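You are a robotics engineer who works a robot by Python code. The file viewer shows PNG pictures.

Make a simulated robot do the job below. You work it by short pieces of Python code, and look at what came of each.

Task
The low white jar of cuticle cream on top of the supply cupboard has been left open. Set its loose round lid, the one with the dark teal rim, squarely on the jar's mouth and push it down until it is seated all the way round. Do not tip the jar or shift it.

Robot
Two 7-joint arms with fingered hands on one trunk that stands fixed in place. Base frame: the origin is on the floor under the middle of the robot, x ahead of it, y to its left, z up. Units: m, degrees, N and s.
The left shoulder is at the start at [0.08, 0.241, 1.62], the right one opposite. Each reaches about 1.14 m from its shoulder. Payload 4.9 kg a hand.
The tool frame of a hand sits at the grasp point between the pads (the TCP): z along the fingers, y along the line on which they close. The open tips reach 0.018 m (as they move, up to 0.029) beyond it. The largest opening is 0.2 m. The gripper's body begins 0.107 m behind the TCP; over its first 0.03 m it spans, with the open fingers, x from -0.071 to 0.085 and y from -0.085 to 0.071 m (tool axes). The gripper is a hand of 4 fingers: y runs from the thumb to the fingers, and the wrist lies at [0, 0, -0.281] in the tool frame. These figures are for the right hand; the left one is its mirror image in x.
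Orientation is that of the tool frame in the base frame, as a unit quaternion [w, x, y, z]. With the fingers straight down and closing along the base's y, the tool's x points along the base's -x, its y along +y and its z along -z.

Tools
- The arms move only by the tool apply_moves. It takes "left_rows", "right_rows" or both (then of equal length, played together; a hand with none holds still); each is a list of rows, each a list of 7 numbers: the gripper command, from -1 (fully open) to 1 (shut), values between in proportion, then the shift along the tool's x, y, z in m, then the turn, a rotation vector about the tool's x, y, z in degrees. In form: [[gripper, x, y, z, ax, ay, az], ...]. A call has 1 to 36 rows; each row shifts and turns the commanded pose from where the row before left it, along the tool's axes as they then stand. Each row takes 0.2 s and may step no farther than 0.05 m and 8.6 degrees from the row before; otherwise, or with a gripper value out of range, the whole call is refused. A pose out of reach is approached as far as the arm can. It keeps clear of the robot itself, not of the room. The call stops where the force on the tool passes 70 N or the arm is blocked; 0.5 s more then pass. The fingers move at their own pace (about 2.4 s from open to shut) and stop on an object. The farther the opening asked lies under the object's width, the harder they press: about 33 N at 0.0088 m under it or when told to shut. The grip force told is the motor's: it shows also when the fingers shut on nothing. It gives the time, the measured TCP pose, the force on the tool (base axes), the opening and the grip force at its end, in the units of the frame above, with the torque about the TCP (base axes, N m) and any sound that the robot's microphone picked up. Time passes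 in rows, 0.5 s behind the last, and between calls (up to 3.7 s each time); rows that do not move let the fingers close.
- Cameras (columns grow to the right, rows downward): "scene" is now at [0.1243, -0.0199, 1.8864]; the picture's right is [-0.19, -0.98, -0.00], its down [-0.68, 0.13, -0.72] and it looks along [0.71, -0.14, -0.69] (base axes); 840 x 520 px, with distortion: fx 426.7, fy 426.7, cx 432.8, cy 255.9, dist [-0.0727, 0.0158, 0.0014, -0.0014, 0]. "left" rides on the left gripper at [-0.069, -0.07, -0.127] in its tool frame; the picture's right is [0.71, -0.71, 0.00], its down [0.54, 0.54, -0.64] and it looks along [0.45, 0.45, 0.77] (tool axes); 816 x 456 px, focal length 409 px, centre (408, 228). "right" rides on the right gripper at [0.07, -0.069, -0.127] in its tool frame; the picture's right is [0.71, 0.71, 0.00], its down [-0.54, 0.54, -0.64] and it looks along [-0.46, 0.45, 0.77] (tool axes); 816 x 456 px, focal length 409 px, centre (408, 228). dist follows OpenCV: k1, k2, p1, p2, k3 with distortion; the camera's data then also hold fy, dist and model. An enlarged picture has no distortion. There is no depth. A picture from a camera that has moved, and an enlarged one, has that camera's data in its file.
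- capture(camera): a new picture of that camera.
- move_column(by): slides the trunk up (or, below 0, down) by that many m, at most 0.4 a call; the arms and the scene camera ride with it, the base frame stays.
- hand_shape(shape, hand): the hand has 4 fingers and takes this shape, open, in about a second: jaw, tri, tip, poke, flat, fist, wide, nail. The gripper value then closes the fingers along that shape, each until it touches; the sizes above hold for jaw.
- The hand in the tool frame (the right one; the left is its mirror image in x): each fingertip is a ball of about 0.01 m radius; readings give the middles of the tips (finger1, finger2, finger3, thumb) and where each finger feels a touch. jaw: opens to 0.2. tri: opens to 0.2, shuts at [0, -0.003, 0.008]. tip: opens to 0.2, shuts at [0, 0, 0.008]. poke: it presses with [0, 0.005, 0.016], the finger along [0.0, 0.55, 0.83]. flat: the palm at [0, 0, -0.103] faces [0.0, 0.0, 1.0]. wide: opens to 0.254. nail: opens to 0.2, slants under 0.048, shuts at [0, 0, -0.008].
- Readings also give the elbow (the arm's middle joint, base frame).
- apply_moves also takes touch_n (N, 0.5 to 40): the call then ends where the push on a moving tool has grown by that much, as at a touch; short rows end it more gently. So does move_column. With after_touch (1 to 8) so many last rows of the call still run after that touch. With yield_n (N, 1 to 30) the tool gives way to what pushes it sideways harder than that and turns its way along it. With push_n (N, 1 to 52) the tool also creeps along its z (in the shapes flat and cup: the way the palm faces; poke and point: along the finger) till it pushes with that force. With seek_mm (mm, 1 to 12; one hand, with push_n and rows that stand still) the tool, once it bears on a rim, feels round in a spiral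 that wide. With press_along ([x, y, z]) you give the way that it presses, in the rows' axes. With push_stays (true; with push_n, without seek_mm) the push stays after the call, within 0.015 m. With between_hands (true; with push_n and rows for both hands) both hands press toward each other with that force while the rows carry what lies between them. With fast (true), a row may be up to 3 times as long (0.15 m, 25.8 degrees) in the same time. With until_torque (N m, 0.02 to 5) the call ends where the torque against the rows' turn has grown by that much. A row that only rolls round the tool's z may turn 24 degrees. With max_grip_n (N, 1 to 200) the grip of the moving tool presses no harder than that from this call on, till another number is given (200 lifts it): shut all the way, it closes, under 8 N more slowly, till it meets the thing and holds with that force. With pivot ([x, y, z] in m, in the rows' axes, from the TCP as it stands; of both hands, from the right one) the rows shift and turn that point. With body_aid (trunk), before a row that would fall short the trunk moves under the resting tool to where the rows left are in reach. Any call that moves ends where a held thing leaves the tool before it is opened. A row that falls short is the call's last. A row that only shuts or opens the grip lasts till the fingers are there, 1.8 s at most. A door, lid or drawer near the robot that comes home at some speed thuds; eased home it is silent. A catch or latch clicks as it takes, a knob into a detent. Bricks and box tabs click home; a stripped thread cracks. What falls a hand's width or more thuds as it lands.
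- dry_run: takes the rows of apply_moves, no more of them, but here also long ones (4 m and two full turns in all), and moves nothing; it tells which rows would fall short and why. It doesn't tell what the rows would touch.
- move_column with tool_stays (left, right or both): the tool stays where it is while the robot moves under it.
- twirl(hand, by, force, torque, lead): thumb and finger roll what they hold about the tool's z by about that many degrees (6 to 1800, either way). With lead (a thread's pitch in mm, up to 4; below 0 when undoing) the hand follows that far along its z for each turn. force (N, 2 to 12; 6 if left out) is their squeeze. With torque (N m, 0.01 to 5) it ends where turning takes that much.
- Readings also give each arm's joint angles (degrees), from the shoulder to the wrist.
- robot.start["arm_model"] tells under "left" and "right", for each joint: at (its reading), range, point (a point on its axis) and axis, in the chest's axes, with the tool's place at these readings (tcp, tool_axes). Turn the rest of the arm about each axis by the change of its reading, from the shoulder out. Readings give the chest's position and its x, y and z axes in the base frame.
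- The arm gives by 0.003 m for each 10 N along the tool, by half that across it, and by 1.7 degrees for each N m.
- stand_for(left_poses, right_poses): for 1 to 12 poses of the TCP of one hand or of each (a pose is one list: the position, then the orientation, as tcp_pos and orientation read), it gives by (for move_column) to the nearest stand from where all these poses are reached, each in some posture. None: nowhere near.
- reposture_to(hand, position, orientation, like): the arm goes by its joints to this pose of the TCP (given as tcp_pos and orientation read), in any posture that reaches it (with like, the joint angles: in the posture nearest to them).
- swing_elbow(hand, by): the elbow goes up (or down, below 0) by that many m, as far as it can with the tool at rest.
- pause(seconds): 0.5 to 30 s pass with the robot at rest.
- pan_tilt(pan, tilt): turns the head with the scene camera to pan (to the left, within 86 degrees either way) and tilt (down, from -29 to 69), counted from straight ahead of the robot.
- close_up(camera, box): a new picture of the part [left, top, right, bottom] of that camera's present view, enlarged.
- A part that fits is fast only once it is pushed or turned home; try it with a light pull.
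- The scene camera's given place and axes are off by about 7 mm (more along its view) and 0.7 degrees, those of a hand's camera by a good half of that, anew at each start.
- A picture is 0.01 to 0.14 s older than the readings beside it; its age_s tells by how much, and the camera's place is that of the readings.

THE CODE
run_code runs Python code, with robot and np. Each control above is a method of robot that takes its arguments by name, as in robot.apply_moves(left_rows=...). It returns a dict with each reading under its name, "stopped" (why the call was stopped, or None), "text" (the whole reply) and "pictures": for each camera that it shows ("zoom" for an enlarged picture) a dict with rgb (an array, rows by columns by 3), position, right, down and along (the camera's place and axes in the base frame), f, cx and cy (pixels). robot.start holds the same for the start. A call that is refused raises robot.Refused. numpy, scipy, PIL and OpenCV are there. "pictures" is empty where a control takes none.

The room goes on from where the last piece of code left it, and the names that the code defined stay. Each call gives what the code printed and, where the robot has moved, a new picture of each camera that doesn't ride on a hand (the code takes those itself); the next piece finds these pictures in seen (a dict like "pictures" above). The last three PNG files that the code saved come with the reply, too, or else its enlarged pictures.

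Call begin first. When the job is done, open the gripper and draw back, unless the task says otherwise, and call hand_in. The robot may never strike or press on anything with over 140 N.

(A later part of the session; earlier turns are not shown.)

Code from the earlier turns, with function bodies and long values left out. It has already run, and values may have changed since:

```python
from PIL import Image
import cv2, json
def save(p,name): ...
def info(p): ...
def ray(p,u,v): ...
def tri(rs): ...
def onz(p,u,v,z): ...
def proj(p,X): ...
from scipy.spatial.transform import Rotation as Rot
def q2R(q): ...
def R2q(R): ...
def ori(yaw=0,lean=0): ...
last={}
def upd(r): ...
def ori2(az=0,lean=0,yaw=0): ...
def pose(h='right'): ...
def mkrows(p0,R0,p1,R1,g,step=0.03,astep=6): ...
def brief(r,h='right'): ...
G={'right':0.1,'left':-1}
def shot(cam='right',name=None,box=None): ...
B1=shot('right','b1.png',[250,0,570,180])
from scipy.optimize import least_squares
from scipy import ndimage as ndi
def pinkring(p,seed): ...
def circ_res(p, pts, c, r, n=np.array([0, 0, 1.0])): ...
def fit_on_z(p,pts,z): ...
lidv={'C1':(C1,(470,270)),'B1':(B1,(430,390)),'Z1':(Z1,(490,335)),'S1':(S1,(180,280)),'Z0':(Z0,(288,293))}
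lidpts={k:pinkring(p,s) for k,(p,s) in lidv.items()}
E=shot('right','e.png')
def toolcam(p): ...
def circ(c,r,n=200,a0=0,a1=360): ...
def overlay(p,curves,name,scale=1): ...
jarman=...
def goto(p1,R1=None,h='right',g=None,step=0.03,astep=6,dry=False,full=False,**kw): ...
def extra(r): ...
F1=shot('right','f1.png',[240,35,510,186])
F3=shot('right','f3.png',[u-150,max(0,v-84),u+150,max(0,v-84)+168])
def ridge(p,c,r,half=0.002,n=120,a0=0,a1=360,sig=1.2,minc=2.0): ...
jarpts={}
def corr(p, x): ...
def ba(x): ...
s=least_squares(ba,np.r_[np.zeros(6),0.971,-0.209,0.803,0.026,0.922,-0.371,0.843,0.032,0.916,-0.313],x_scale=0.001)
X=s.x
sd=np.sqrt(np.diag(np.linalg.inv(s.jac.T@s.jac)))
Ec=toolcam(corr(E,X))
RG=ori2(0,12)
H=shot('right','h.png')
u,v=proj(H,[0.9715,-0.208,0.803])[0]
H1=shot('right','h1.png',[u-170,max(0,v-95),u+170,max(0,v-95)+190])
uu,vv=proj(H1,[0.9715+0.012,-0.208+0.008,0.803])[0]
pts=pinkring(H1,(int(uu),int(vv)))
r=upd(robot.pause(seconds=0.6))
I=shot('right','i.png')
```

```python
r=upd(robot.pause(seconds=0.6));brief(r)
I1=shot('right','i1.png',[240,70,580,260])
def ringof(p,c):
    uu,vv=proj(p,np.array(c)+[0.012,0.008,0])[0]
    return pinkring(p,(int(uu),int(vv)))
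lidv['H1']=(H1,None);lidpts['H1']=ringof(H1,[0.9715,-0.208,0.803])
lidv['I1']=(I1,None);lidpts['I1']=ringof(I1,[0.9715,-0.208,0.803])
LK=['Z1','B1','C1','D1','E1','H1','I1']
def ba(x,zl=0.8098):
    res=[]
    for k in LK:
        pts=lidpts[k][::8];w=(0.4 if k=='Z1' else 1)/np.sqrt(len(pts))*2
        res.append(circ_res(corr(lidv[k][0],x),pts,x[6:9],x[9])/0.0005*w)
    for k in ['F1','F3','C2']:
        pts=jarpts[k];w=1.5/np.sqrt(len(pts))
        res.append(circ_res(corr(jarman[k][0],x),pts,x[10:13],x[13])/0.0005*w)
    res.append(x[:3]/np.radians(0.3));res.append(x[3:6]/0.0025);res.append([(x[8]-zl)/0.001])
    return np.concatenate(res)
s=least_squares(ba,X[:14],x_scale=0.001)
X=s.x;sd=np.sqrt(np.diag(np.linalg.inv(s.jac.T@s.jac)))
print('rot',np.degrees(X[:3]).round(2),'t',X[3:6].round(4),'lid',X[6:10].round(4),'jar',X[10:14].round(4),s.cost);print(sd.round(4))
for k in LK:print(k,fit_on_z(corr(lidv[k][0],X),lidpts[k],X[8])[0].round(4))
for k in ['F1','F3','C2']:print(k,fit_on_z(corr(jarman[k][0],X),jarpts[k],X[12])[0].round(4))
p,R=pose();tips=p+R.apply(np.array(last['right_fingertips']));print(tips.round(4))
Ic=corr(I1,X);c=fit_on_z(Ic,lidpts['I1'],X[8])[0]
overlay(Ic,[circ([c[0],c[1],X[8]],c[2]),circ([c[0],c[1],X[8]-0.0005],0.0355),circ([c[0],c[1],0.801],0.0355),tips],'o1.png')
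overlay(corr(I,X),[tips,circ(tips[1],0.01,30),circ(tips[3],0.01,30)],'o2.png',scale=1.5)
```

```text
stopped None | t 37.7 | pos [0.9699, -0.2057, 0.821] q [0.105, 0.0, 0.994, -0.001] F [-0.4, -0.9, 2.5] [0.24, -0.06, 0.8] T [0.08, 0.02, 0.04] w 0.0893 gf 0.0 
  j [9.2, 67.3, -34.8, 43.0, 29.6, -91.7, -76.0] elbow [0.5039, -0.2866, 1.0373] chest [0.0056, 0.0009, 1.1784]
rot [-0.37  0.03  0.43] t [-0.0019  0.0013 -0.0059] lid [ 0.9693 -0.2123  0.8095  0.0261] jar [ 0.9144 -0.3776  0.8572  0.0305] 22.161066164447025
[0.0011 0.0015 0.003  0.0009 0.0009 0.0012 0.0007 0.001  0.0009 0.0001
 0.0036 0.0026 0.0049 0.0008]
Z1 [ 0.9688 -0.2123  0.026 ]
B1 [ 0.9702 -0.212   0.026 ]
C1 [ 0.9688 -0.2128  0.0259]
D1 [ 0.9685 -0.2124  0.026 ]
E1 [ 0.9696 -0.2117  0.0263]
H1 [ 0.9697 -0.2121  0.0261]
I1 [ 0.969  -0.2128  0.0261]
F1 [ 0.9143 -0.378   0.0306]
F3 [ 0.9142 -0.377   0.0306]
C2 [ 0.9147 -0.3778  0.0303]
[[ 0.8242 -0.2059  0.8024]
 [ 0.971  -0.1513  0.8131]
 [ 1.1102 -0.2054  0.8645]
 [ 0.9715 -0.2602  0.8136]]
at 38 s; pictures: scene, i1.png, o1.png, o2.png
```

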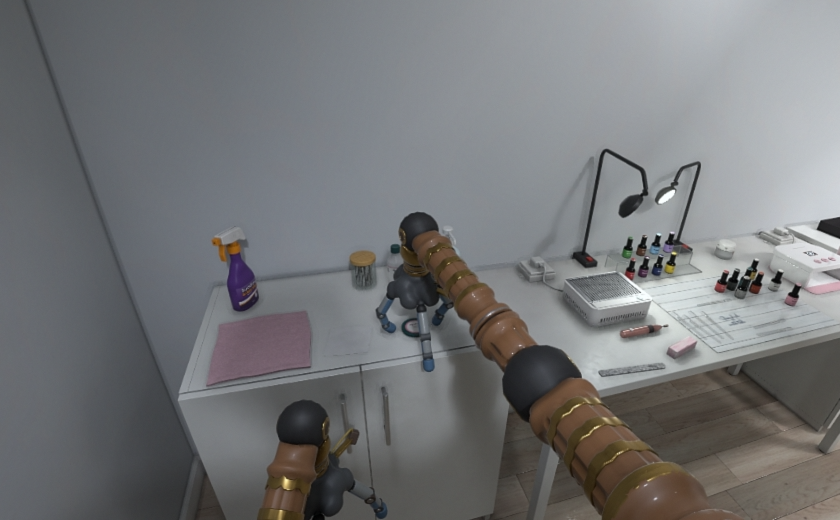

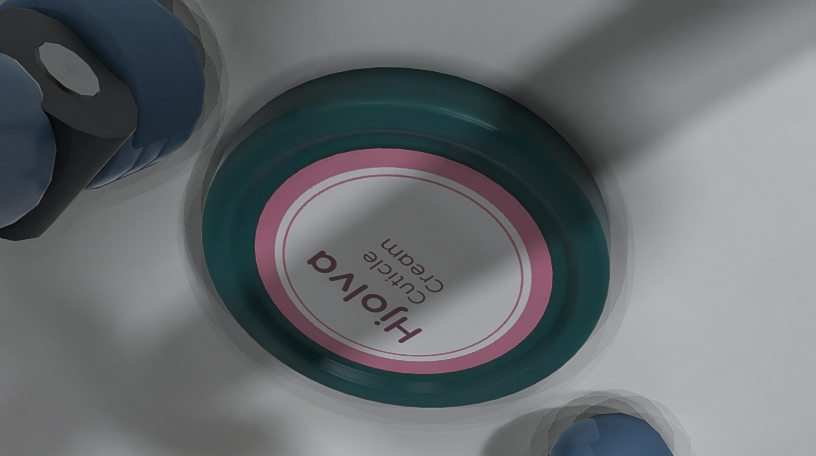

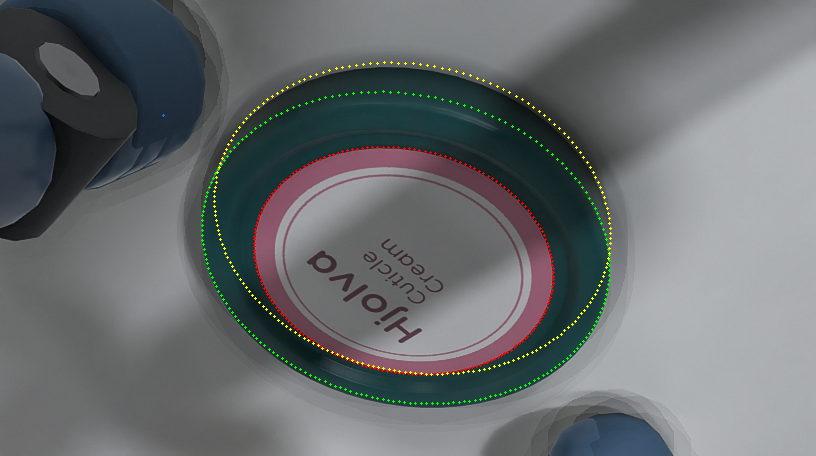

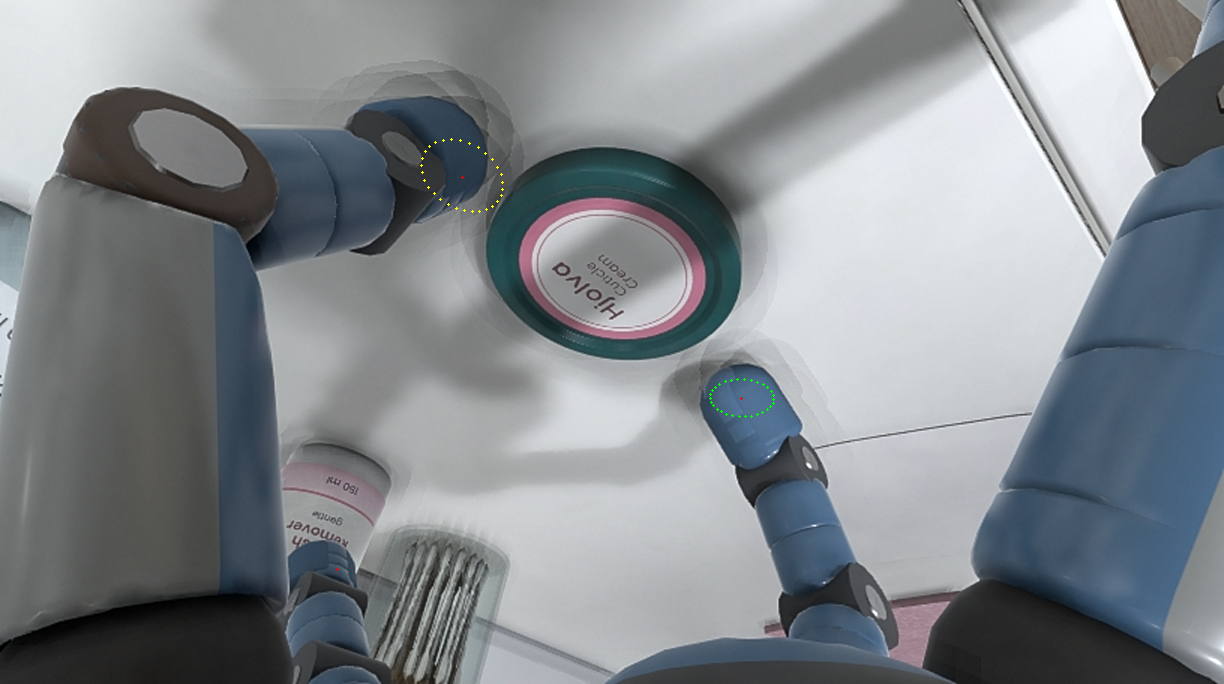

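```python
def rel(d,g=None,n=1,h='right',full=False,hold=0,**kw):
    p,R=pose(h)
    if g is None:g=G[h]
    G[h]=g
    rows=[[float(g)]+(R.inv().apply(np.array(d,float))/n).tolist()+[0,0,0]]*n+[[float(g),0,0,0,0,0,0]]*hold
    r=upd(robot.apply_moves(**{h+'_rows':rows},**kw))
    if full:print(r['text'])
    else:
        brief(r,h);print('  touch',r.get(h+'_touch'),'tips',r[h+'_fingertips']);extra(r)
    return r
rel([0,0,0.002],n=1)
rel([-0.001,-0.0055,0],n=3,g=0.17,hold=2)
rel([0,0,-0.005],n=8,touch_n=2)
J=shot('right','j0.png')
```

```text
stopped None | t 38.3 | pos [0.9692, -0.2078, 0.8214] q [0.105, 0.0, 0.994, -0.002] F [0.1, 0.3, -0.6] None T [0.0, -0.01, -0.01] w 0.0896 gf 0.1 
  j [9.3, 67.3, -34.8, 43.2, 29.5, -91.9, -76.0] elbow [0.5039, -0.2866, 1.0373] chest [0.0058, 0.001, 1.1784]
  touch None tips [[0.1464, -0.0002, -0.0123], [0.0001, 0.055, 0.0082], [-0.1463, 0.0002, -0.0132], [0.0, -0.0545, 0.0077]]
stopped None | t 39.5 | pos [0.9706, -0.2127, 0.8225] q [0.105, 0.0, 0.994, -0.001] F [-0.2, -0.2, 0.1] [0.38, 0.39, 0.09] T [0.01, -0.02, 0.0] w 0.0831 gf 0.1 
  j [9.7, 67.2, -34.8, 43.4, 29.5, -92.0, -76.3] elbow [0.5071, -0.2863, 1.039] chest [0.0058, 0.0009, 1.1784]
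  touch None tips [[0.1429, 0.0001, -0.0107], [0.0004, 0.0508, 0.0083], [-0.143, 0.0001, -0.0111], [0.0, -0.0513, 0.0082]]
stopped stopped in row 6 (right hand): the force on the tool changed by as much as was asked; the commanded pose now lies on the row's line, as far along as the tool got | t 41.2 | pos [0.9682, -0.2125, 0.8202] q [0.104, 0.001, 0.995, -0.002] F [0.0, 0.3, 1.7] None T [0.06, -0.01, -0.02] w 0.0837 gf 0.1 
  j [9.8, 67.0, -34.7, 43.7, 29.5, -91.9, -76.2] elbow [0.5023, -0.2905, 1.0329] chest [0.0056, 0.001, 1.1784]
  touch [None, [0.0062, 0.0506, 0.0187], None, None] tips [[0.1429, 0.0001, -0.0107], [0.0004, 0.0508, 0.0083], [-0.143, 0.0001, -0.0111], [0.0, -0.0513, 0.0082]]
  >> stopped in row 6 (right hand): the force on the tool changed by as much as was asked; the commanded pose now lies on the row's line, as far along as the tool got
at 41 s; pictures: scene, j0.png
```

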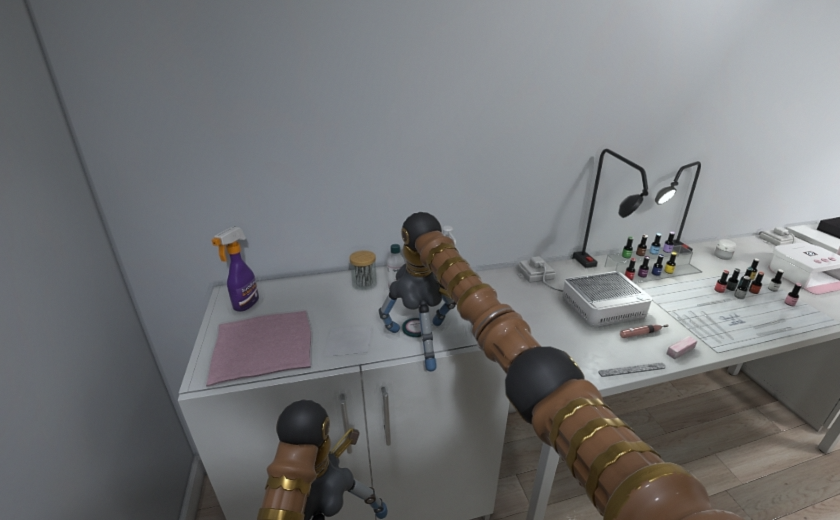

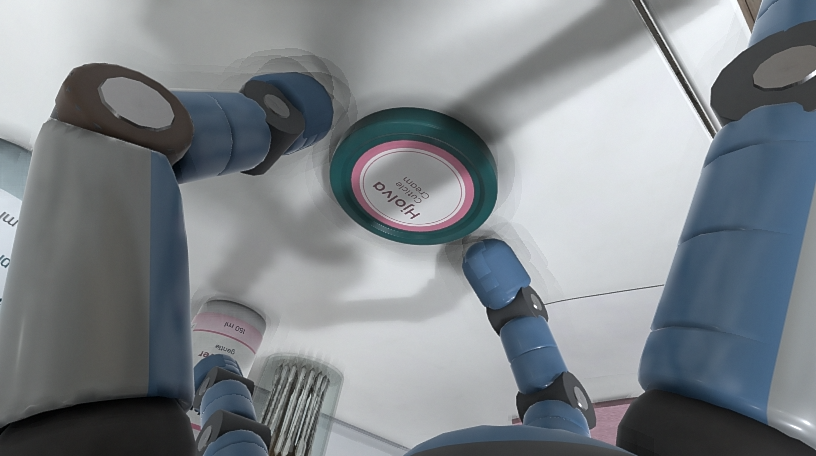

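```python
r=upd(robot.apply_moves(right_rows=[[1,0,0,0,0,0,0]]*3,max_grip_n=7));G['right']=1
brief(r);print(r.get('right_touch'),r['right_fingertips']);extra(r)
J=shot('right','j0.png')
J1=shot('right','j1.png',[240,70,580,290])
S3=shot('scene','s3.png',[355,280,495,367])
```

```text
stopped None | t 43.0 | pos [0.9699, -0.2141, 0.8201] q [0.103, 0.0, 0.995, -0.003] F [-0.9, -1.1, 2.6] [-0.05, 0.06, 1.14] T [0.03, 0.13, 0.06] w 0.0687 gf 6.8 
  j [9.7, 67.1, -34.8, 43.4, 29.5, -92.0, -76.4] elbow [0.5027, -0.2858, 1.0348] chest [0.0054, 0.0009, 1.1784]
[[0.1159, 0.0003, -0.0015], [0.0021, 0.0369, 0.0112], None, [0.0021, -0.0347, 0.0117]] [[0.1283, 0.0, 0.0014], [0.0003, 0.0434, 0.0071], [-0.1272, 0.0004, 0.0014], [0.0002, -0.0423, 0.0074]]
at 43 s; pictures: scene, j0.png, j1.png, s3.png
```

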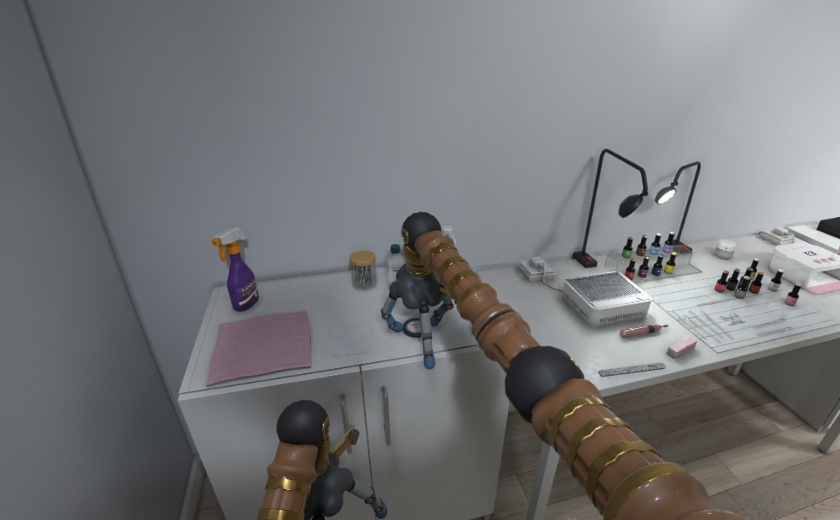

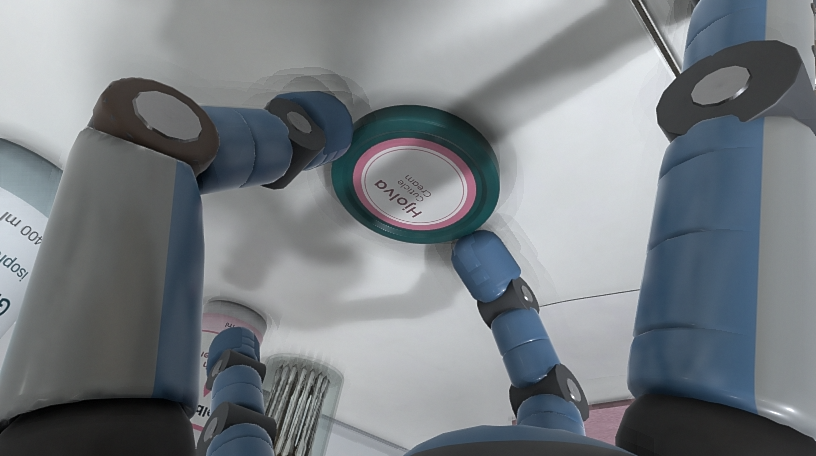

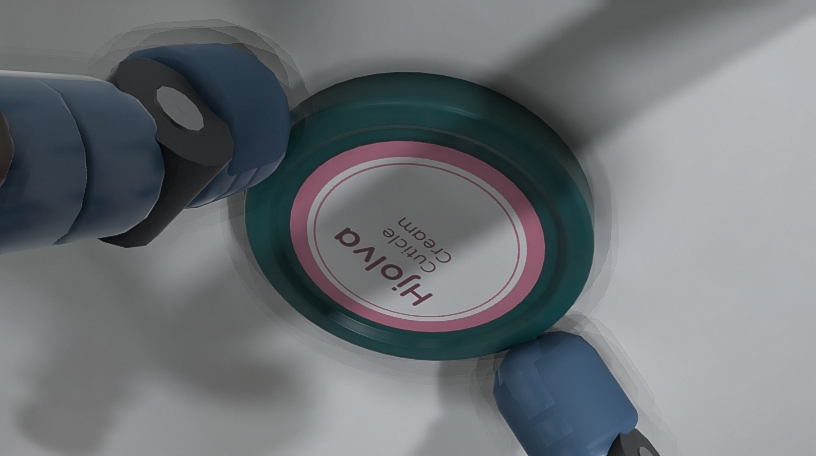

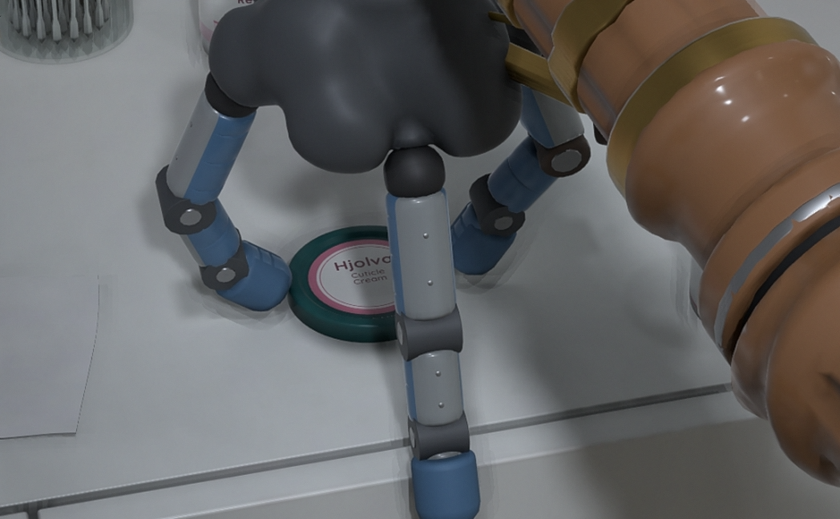

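```python
rel([0,0,0.016],n=8)
K=shot('right','k0.png')
K1=shot('right','k1.png',[240,70,580,290])
S3=shot('scene','s3.png',[355,275,495,362])
```

```text
stopped stopped in row 5 (right hand): the held thing left the tool; the commanded pose is now the measured one | t 44.3 | pos [0.9692, -0.211, 0.8281] q [0.109, 0.0, 0.994, 0.001] F [-0.3, -0.5, 0.0] None T [0.0, -0.02, -0.01] w 0.0543 gf 7.1 
  j [10.1, 67.0, -34.5, 44.8, 29.6, -92.5, -76.2] elbow [0.5036, -0.2898, 1.0347] chest [0.0059, 0.0009, 1.1784]
  touch None tips [[0.1283, 0.0, 0.0014], [0.0003, 0.03, 0.0049], [-0.1181, 0.0004, 0.0057], [-0.0003, -0.0312, 0.0056]]
  >> stopped in row 5 (right hand): the held thing left the tool; the commanded pose is now the measured one
at 45 s; pictures: scene, k0.png, k1.png, s3.png
```

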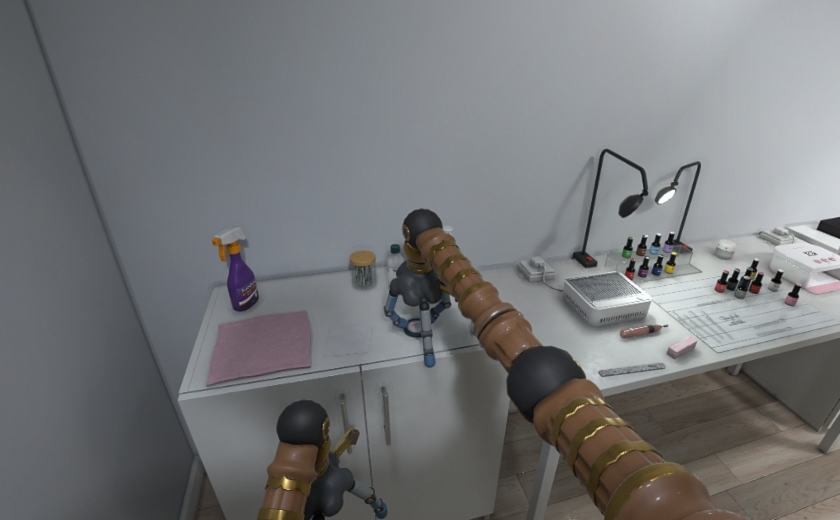

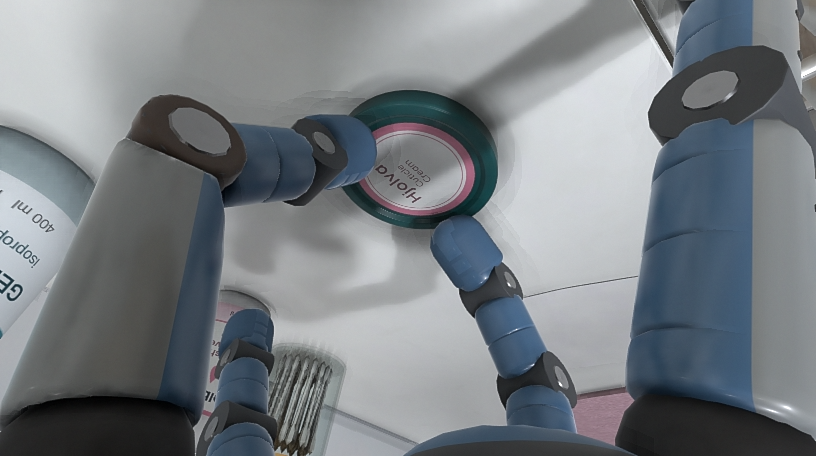

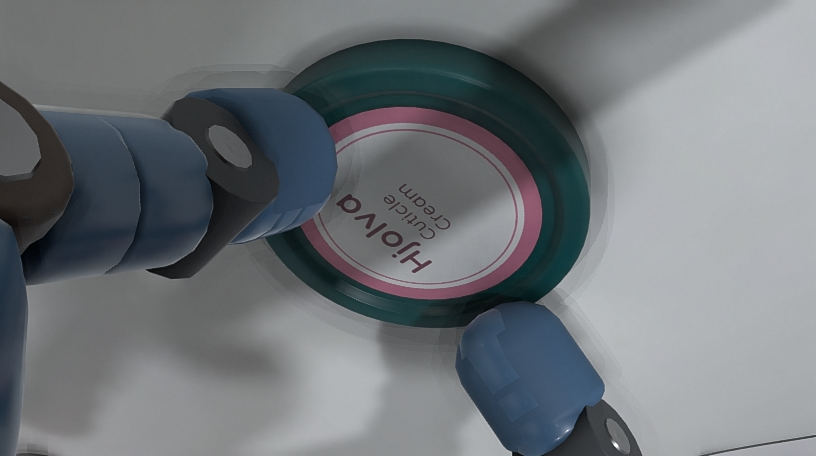

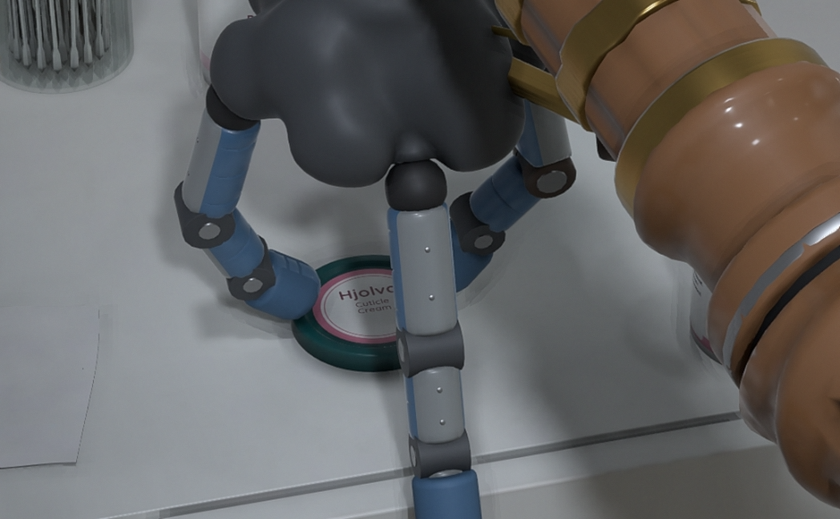

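```python
rel([0,0,0.04],n=4,g=0.22,hold=4)
def sheet(ims,name,cols=2):
    h=max(i.shape[0] for i in ims);w=max(i.shape[1] for i in ims)
    rows=(len(ims)+cols-1)//cols
    o=np.zeros((h*rows,w*cols,3),np.uint8)
    for k,i in enumerate(ims):o[(k//cols)*h:(k//cols)*h+i.shape[0],(k%cols)*w:(k%cols)*w+i.shape[1]]=i
    Image.fromarray(o).save(name)
rel([-0.02,0,0.03],n=3,g=0.28,hold=3)
ims=[np.asarray(shot('scene',None,[350,235,490,322])['rgb'])];ims2=[np.asarray(shot('right')['rgb'])]
for shp in ['nail','jaw','tri']:
    r=upd(robot.hand_shape(shape=shp,hand='right'));print(shp)
    rel([0,0,0],n=1,g=0.28,hold=5)
    ims.append(np.asarray(shot('scene',None,[350,235,490,322])['rgb']));ims2.append(np.asarray(shot('right')['rgb']))
sheet(ims,'shapes.png');sheet(ims2,'shapes2.png')
```

```text
stopped None | t 46.5 | pos [0.9675, -0.213, 0.8668] q [0.109, 0.0, 0.994, 0.001] F [0.4, 0.3, 0.4] [-0.05, -0.08, 0.09] T [0.03, -0.01, -0.04] w 0.079 gf 0.1 
  j [10.2, 68.9, -33.8, 46.4, 30.0, -96.0, -75.8] elbow [0.5067, -0.2957, 1.0522] chest [0.0058, 0.0009, 1.1784]
  touch None tips [[0.147, -0.0005, -0.0132], [0.0005, 0.0497, 0.0078], [-0.1466, 0.0, -0.0127], [-0.0002, -0.0483, 0.0083]]
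stopped None | t 47.8 | pos [0.9505, -0.212, 0.8973] q [0.109, 0.0, 0.994, 0.001] F [0.1, 0.4, 0.0] [-0.17, 0.08, 0.21] T [0.03, 0.03, 0.03] w 0.0713 gf 0.2 
  j [11.8, 67.8, -33.5, 54.1, 30.2, -101.7, -73.7] elbow [0.504, -0.3067, 1.0428] chest [0.0057, 0.0009, 1.1784]
  touch None tips [[0.147, -0.0005, -0.0132], [0.0002, 0.045, 0.008], [-0.1466, 0.0, -0.0127], [-0.0004, -0.0464, 0.0081]]
nail
stopped None | t 52.7 | pos [0.9505, -0.2121, 0.8971] q [0.109, 0.0, 0.994, 0.001] F [0.2, 0.0, 0.3] [-0.06, 0.06, 0.02] T [0.02, -0.01, 0.02] w 0.0718 gf 0.0 
  j [11.8, 67.8, -33.5, 54.1, 30.2, -101.7, -73.7] elbow [0.504, -0.3067, 1.0428] chest [0.0057, 0.0009, 1.1784]
  touch None tips [[0.147, -0.0005, -0.0132], [0.0002, 0.045, 0.0088], [-0.1435, 0.0001, -0.0116], [-0.0008, -0.0464, 0.0074]]
jaw
stopped None | t 57.3 | pos [0.9505, -0.2121, 0.8971] q [0.109, 0.0, 0.994, 0.001] F [0.6, 0.3, -0.8] [-0.1, -0.14, 0.12] T [0.0, 0.04, 0.0] w 0.0732 gf 0.0 
  j [11.8, 67.8, -33.5, 54.1, 30.2, -101.7, -73.7] elbow [0.504, -0.3067, 1.0428] chest [0.0057, 0.0009, 1.1784]
  touch None tips [[0.0462, -0.0002, 0.0086], [-0.0002, 0.0454, 0.0079], [-0.0456, -0.0011, 0.0082], [0.0001, -0.0457, 0.0079]]
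tri
stopped None | t 61.8 | pos [0.9505, -0.2121, 0.8971] q [0.109, 0.0, 0.994, 0.001] F [-0.1, 0.0, 0.2] [0.19, 0.03, -0.03] T [-0.02, 0.03, 0.04] w 0.0706 gf 0.1 
  j [11.8, 67.8, -33.5, 54.1, 30.2, -101.7, -73.7] elbow [0.504, -0.3067, 1.0428] chest [0.0057, 0.0009, 1.1784]
  touch None tips [[0.0449, -0.0003, 0.0082], [0.0006, 0.0461, 0.0075], [-0.0448, -0.0004, 0.0081], [0.0004, -0.0461, 0.0086]]
at 62 s; pictures: scene, shapes.png, shapes2.png
```

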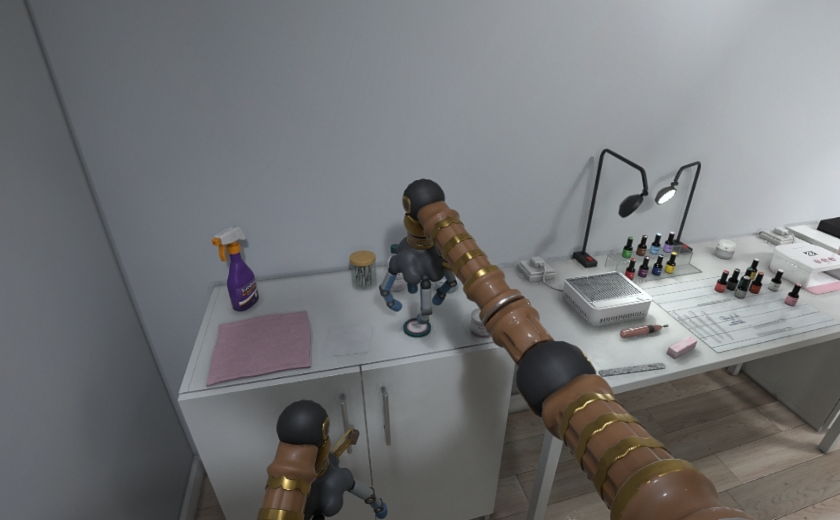

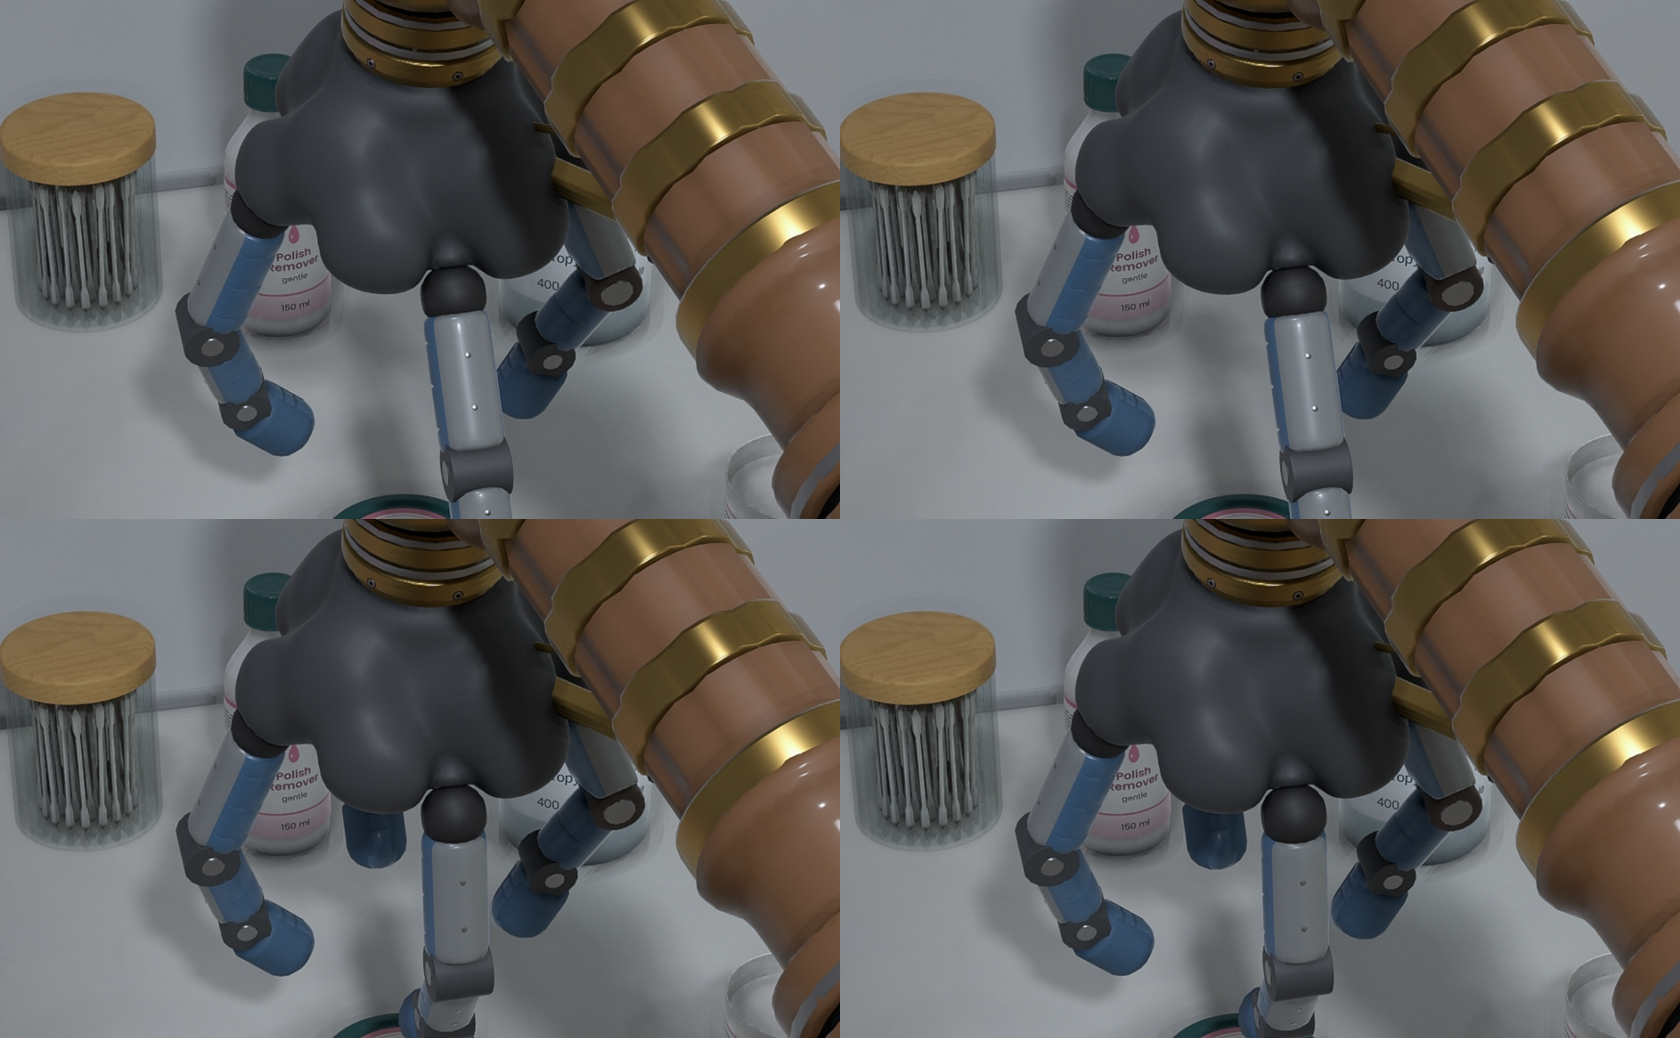

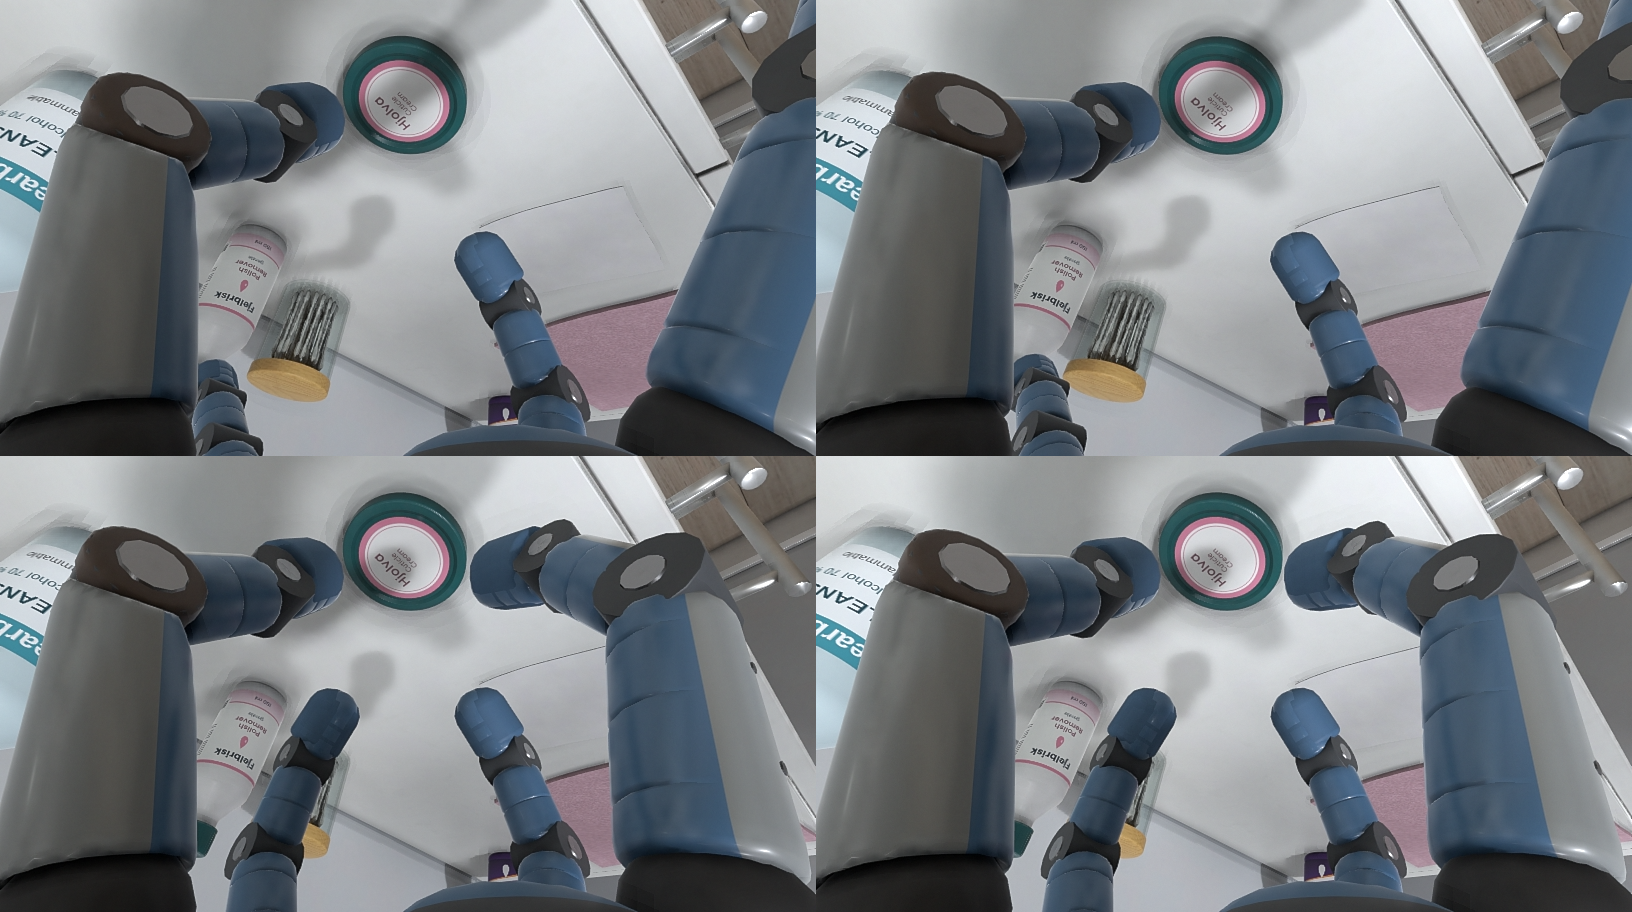

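```python
r=upd(robot.hand_shape(shape='nail',hand='right'))
rel([0,0,0],n=1,g=0.16,hold=5)
def lid_now(guess,z=None,name=None,half=150):
    z=X[8] if z is None else z
    p=corr(shot('right'),X)
    u,v=proj(p,[guess[0],guess[1],z])[0]
    l=int(np.clip(u-half,0,816-2*half));t=int(np.clip(v-half*0.56,0,456-2*half*0.56))
    q=corr(shot('right',name,[l,t,l+2*half,t+2*half*0.56]),X)
    pts=ringof(q,[guess[0],guess[1],z])
    x,e=fit_on_z(q,pts,z);print('lid',x.round(4),'err',round(e,5))
    return x,q,pts
x,_,_=lid_now([0.969,-0.215])
RG=ori2(0,9)
tgt=np.array([x[0]-0.0012,x[1],0.835])
goto(tgt+[0,0,-0.015],RG,dry=True)
goto(tgt,RG,step=0.012)
r=upd(robot.pause(seconds=0.5));brief(r)
x,_,_=lid_now(x,name='l1.png')
```

```text
stopped None | t 66.3 | pos [0.9505, -0.2121, 0.8971] q [0.109, 0.0, 0.994, 0.001] F [-0.1, 0.0, -0.2] [0.01, -0.1, 0.02] T [-0.02, -0.05, 0.01] w 0.085 gf 0.1 
  j [11.8, 67.8, -33.5, 54.1, 30.2, -101.7, -73.7] elbow [0.504, -0.3067, 1.0428] chest [0.0057, 0.0009, 1.1784]
  touch None tips [[0.1442, 0.0001, -0.0105], [-0.0004, 0.051, 0.0081], [-0.1459, 0.0003, -0.0132], [0.0005, -0.0516, 0.0074]]
lid [ 0.9675 -0.2167  0.026 ] err 7e-05
every row is in reach
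right fingertips at the last pose, as now bent (base frame): [[0.821, -0.218, 0.809], [0.966, -0.167, 0.813], [1.107, -0.218, 0.856], [0.966, -0.27, 0.813]]
stopped None | t 68.7 | pos [0.9663, -0.2195, 0.8339] q [0.078, -0.001, 0.997, -0.003] F [-1.0, -0.8, -0.8] None T [-0.03, 0.0, 0.01] w 0.085 gf 0.0 
  j [8.6, 70.1, -33.6, 38.6, 30.0, -94.0, -78.3] elbow [0.5105, -0.2847, 1.0576] chest [0.0058, 0.0009, 1.1784]
stopped None | t 69.2 | pos [0.9667, -0.219, 0.8338] q [0.078, -0.001, 0.997, -0.003] F [0.1, 0.1, 0.7] [0.08, 0.01, -0.44] T [0.0, -0.02, 0.01] w 0.085 gf 0.0 
  j [8.5, 70.3, -33.6, 38.3, 30.1, -93.9, -78.4] elbow [0.5115, -0.2827, 1.0582] chest [0.0058, 0.0009, 1.1784]
lid [ 0.9699 -0.2156  0.0262] err 6e-05
at 69 s; pictures: scene, l1.png
```

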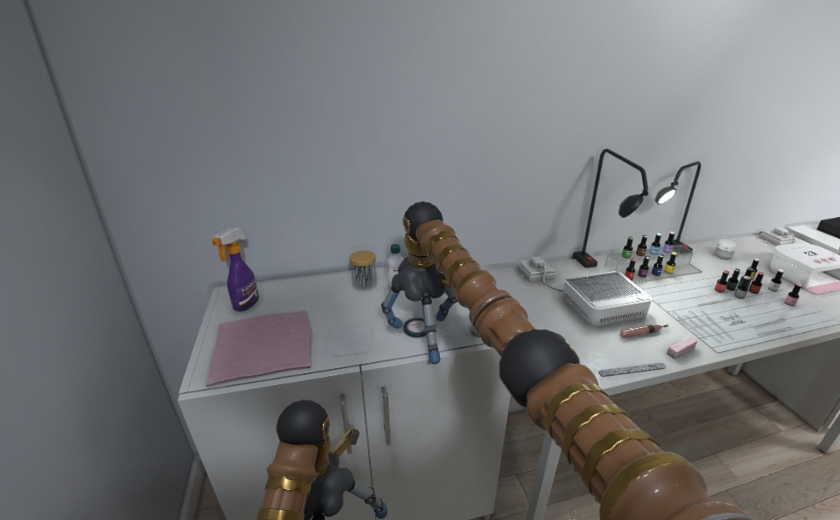

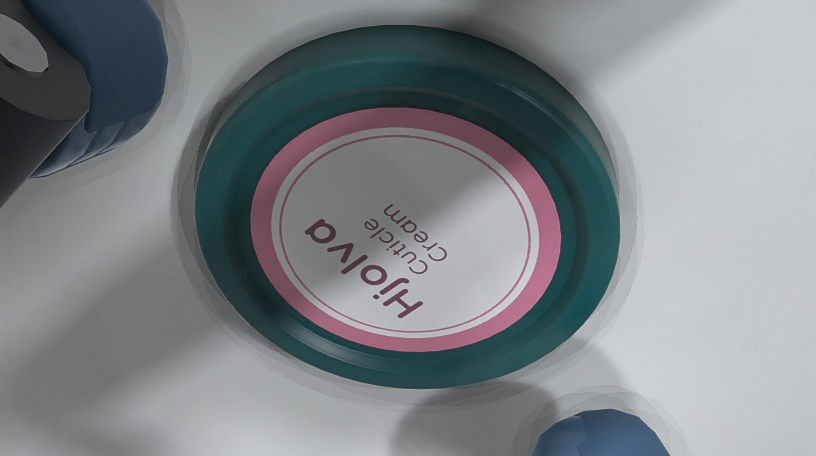

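```python
Jc=corr(J1,X);pts=ringof(Jc,[0.9693,-0.2123,0.8095]);xx,e=fit_on_z(Jc,pts,X[8]);print(xx,e, q2R(J1['q']).inv().apply(np.r_[xx[:2],X[8]]-J1['tcp']))
rel([0.0015,0.003,-0.008],n=4)
rel([0,0,-0.012],n=12,touch_n=2)
r=upd(robot.apply_moves(right_rows=[[0.16,0,0,0,0,0,0]]*5,push_n=6,press_along=pose()[1].inv().apply([0,0,-1]).tolist()));brief(r);print(r.get('right_touch'),r['right_fingertips']);extra(r)
r=upd(robot.apply_moves(right_rows=[[0.36,0,0,0,0,0,0]]*5,push_n=6,max_grip_n=5,press_along=pose()[1].inv().apply([0,0,-1]).tolist()));G['right']=0.36;brief(r);print(r.get('right_touch'),r['right_fingertips']);extra(r)
J2=shot('right','j1.png',[240,70,580,290])
S3=shot('scene','s3.png',[375,295,465,351])
```

```text
[ 0.96948915 -0.21488608  0.0263916 ] 8.213415753341909e-05 [ 0.00256504 -0.00072334  0.01025315]
stopped None | t 70.3 | pos [0.9667, -0.2156, 0.8253] q [0.078, -0.001, 0.997, -0.003] F [0.1, 0.0, -0.8] None T [0.02, 0.0, -0.01] w 0.085 gf 0.0 
  j [8.1, 69.9, -33.6, 37.9, 29.9, -93.2, -78.2] elbow [0.5129, -0.2788, 1.0579] chest [0.0058, 0.0009, 1.1784]
  touch None tips [[0.1442, 0.0001, -0.0105], [-0.0004, 0.051, 0.0081], [-0.1459, 0.0003, -0.0132], [0.0005, -0.0516, 0.0074]]
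stopped stopped in row 10 (right hand): the force on the tool changed by as much as was asked; the commanded pose now lies on the row's line, as far along as the tool got | t 72.8 | pos [0.9673, -0.2154, 0.8206] q [0.077, -0.002, 0.997, -0.001] F [0.3, -1.6, 2.3] None T [0.1, -0.02, 0.04] w 0.0837 gf 0.1 
  j [7.9, 69.8, -33.5, 36.9, 29.9, -92.3, -78.5] elbow [0.509, -0.2756, 1.0574] chest [0.0056, 0.001, 1.1784]
  touch [None, [0.0058, 0.0502, 0.0202], None, None] tips [[0.1442, 0.0001, -0.0105], [-0.0004, 0.051, 0.0081], [-0.1459, 0.0003, -0.0132], [0.0005, -0.0516, 0.0074]]
  >> stopped in row 10 (right hand): the force on the tool changed by as much as was asked; the commanded pose now lies on the row's line, as far along as the tool got
stopped None | t 74.3 | pos [0.9683, -0.2151, 0.8202] q [0.078, -0.001, 0.997, 0.001] F [-1.3, -1.1, 6.5] [-0.25, -0.28, 5.1] T [-0.04, 0.03, -0.01] w 0.0829 gf 0.1 
  j [7.7, 70.1, -33.3, 36.0, 30.0, -91.8, -78.8] elbow [0.5109, -0.2739, 1.0594] chest [0.0058, -0.0011, 1.1786]
[None, [0.0053, 0.0518, 0.0189], None, [0.006, -0.0538, 0.0193]] [[0.1442, 0.0001, -0.0105], [0.0001, 0.0519, 0.0076], [-0.1459, 0.0003, -0.0132], [-0.0004, -0.051, 0.0082]]
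stopped None | t 75.8 | pos [0.9681, -0.2154, 0.8177] q [0.078, -0.001, 0.997, 0.0] F [-0.6, 0.6, 4.3] [-0.16, -0.01, 4.36] T [0.08, 0.03, -0.02] w 0.0679 gf 5.1 
  j [7.7, 69.9, -33.4, 36.2, 29.9, -91.8, -78.7] elbow [0.5084, -0.2756, 1.0587] chest [0.0062, -0.0011, 1.1785]
[None, [0.0019, 0.0375, 0.0109], None, [0.0025, -0.0355, 0.0075]] [[0.133, 0.0002, -0.0021], [0.0001, 0.0433, 0.0052], [-0.1286, -0.0002, -0.001], [-0.0003, -0.0426, 0.0052]]
at 76 s; pictures: scene, j1.png, s3.png
```

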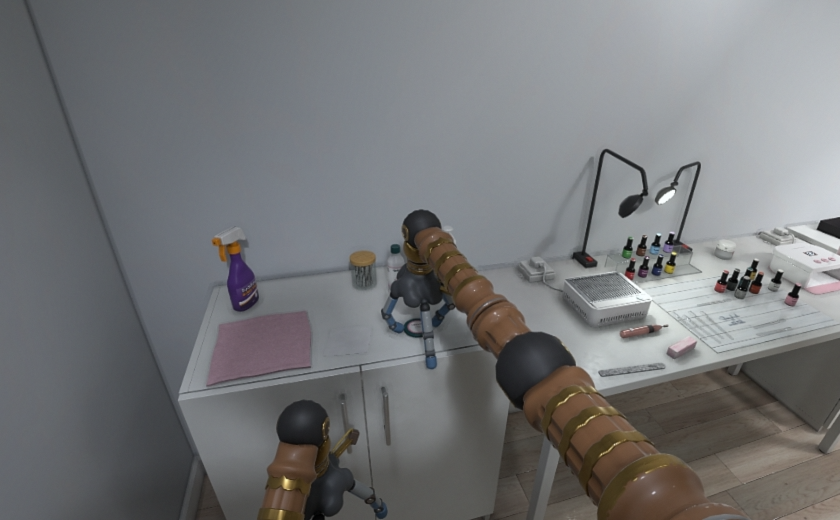

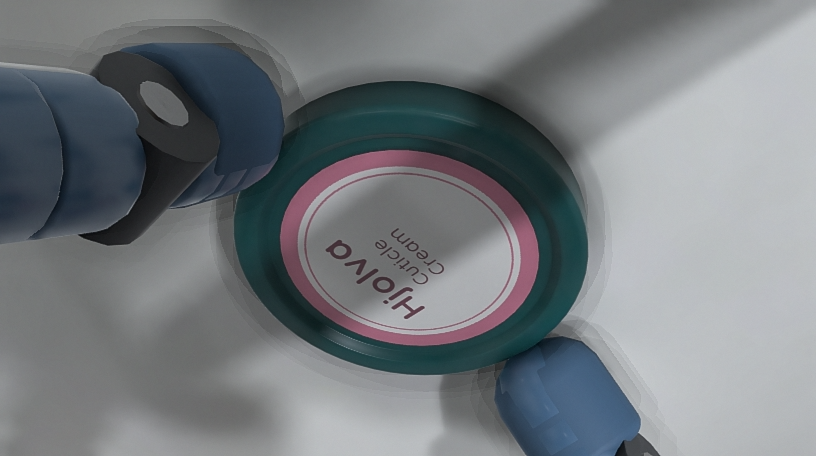

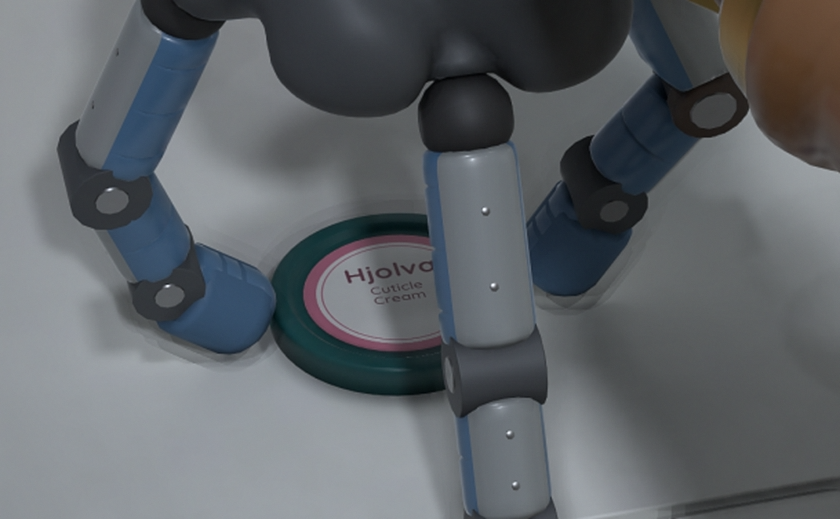

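```python
rel([0,0,0.004],n=4,hold=2)
rel([0,0,0.006],n=4,hold=2)
J2=shot('right','j1.png',[240,70,580,290])
S3=shot('scene','s3.png',[375,295,465,351])
```

```text
stopped None | t 77.1 | pos [0.9678, -0.2146, 0.8182] q [0.076, -0.001, 0.997, 0.0] F [1.0, 0.5, -0.6] [-0.46, 0.19, 0.47] T [0.01, 0.0, -0.01] w 0.0679 gf 5.2 
  j [7.7, 70.0, -33.4, 36.3, 29.9, -92.0, -78.7] elbow [0.5117, -0.2786, 1.0597] chest [0.0046, 0.0004, 1.1783]
  touch [None, [0.0008, 0.0365, 0.0085], None, [0.0015, -0.0354, 0.0086]] tips [[0.1307, -0.0002, -0.0009], [0.0002, 0.0436, 0.0058], [-0.1215, 0.0006, 0.0035], [-0.0003, -0.0426, 0.0052]]
stopped None | t 78.5 | pos [0.9676, -0.2147, 0.8256] q [0.076, -0.001, 0.997, 0.0] F [0.1, 1.0, -0.1] [0.1, 0.18, -0.36] T [-0.04, 0.0, -0.01] w 0.0679 gf 5.0 
  j [7.8, 70.3, -33.3, 36.7, 29.9, -92.6, -78.6] elbow [0.5129, -0.2757, 1.058] chest [0.0046, 0.0004, 1.1783]
  touch [None, [0.0007, 0.0357, 0.0094], None, [0.0026, -0.0356, 0.009]] tips [[0.1307, -0.0002, -0.0009], [0.0002, 0.0436, 0.0058], [-0.1215, 0.0006, 0.0035], [-0.0003, -0.0426, 0.0052]]
at 79 s; pictures: scene, j1.png, s3.png
```

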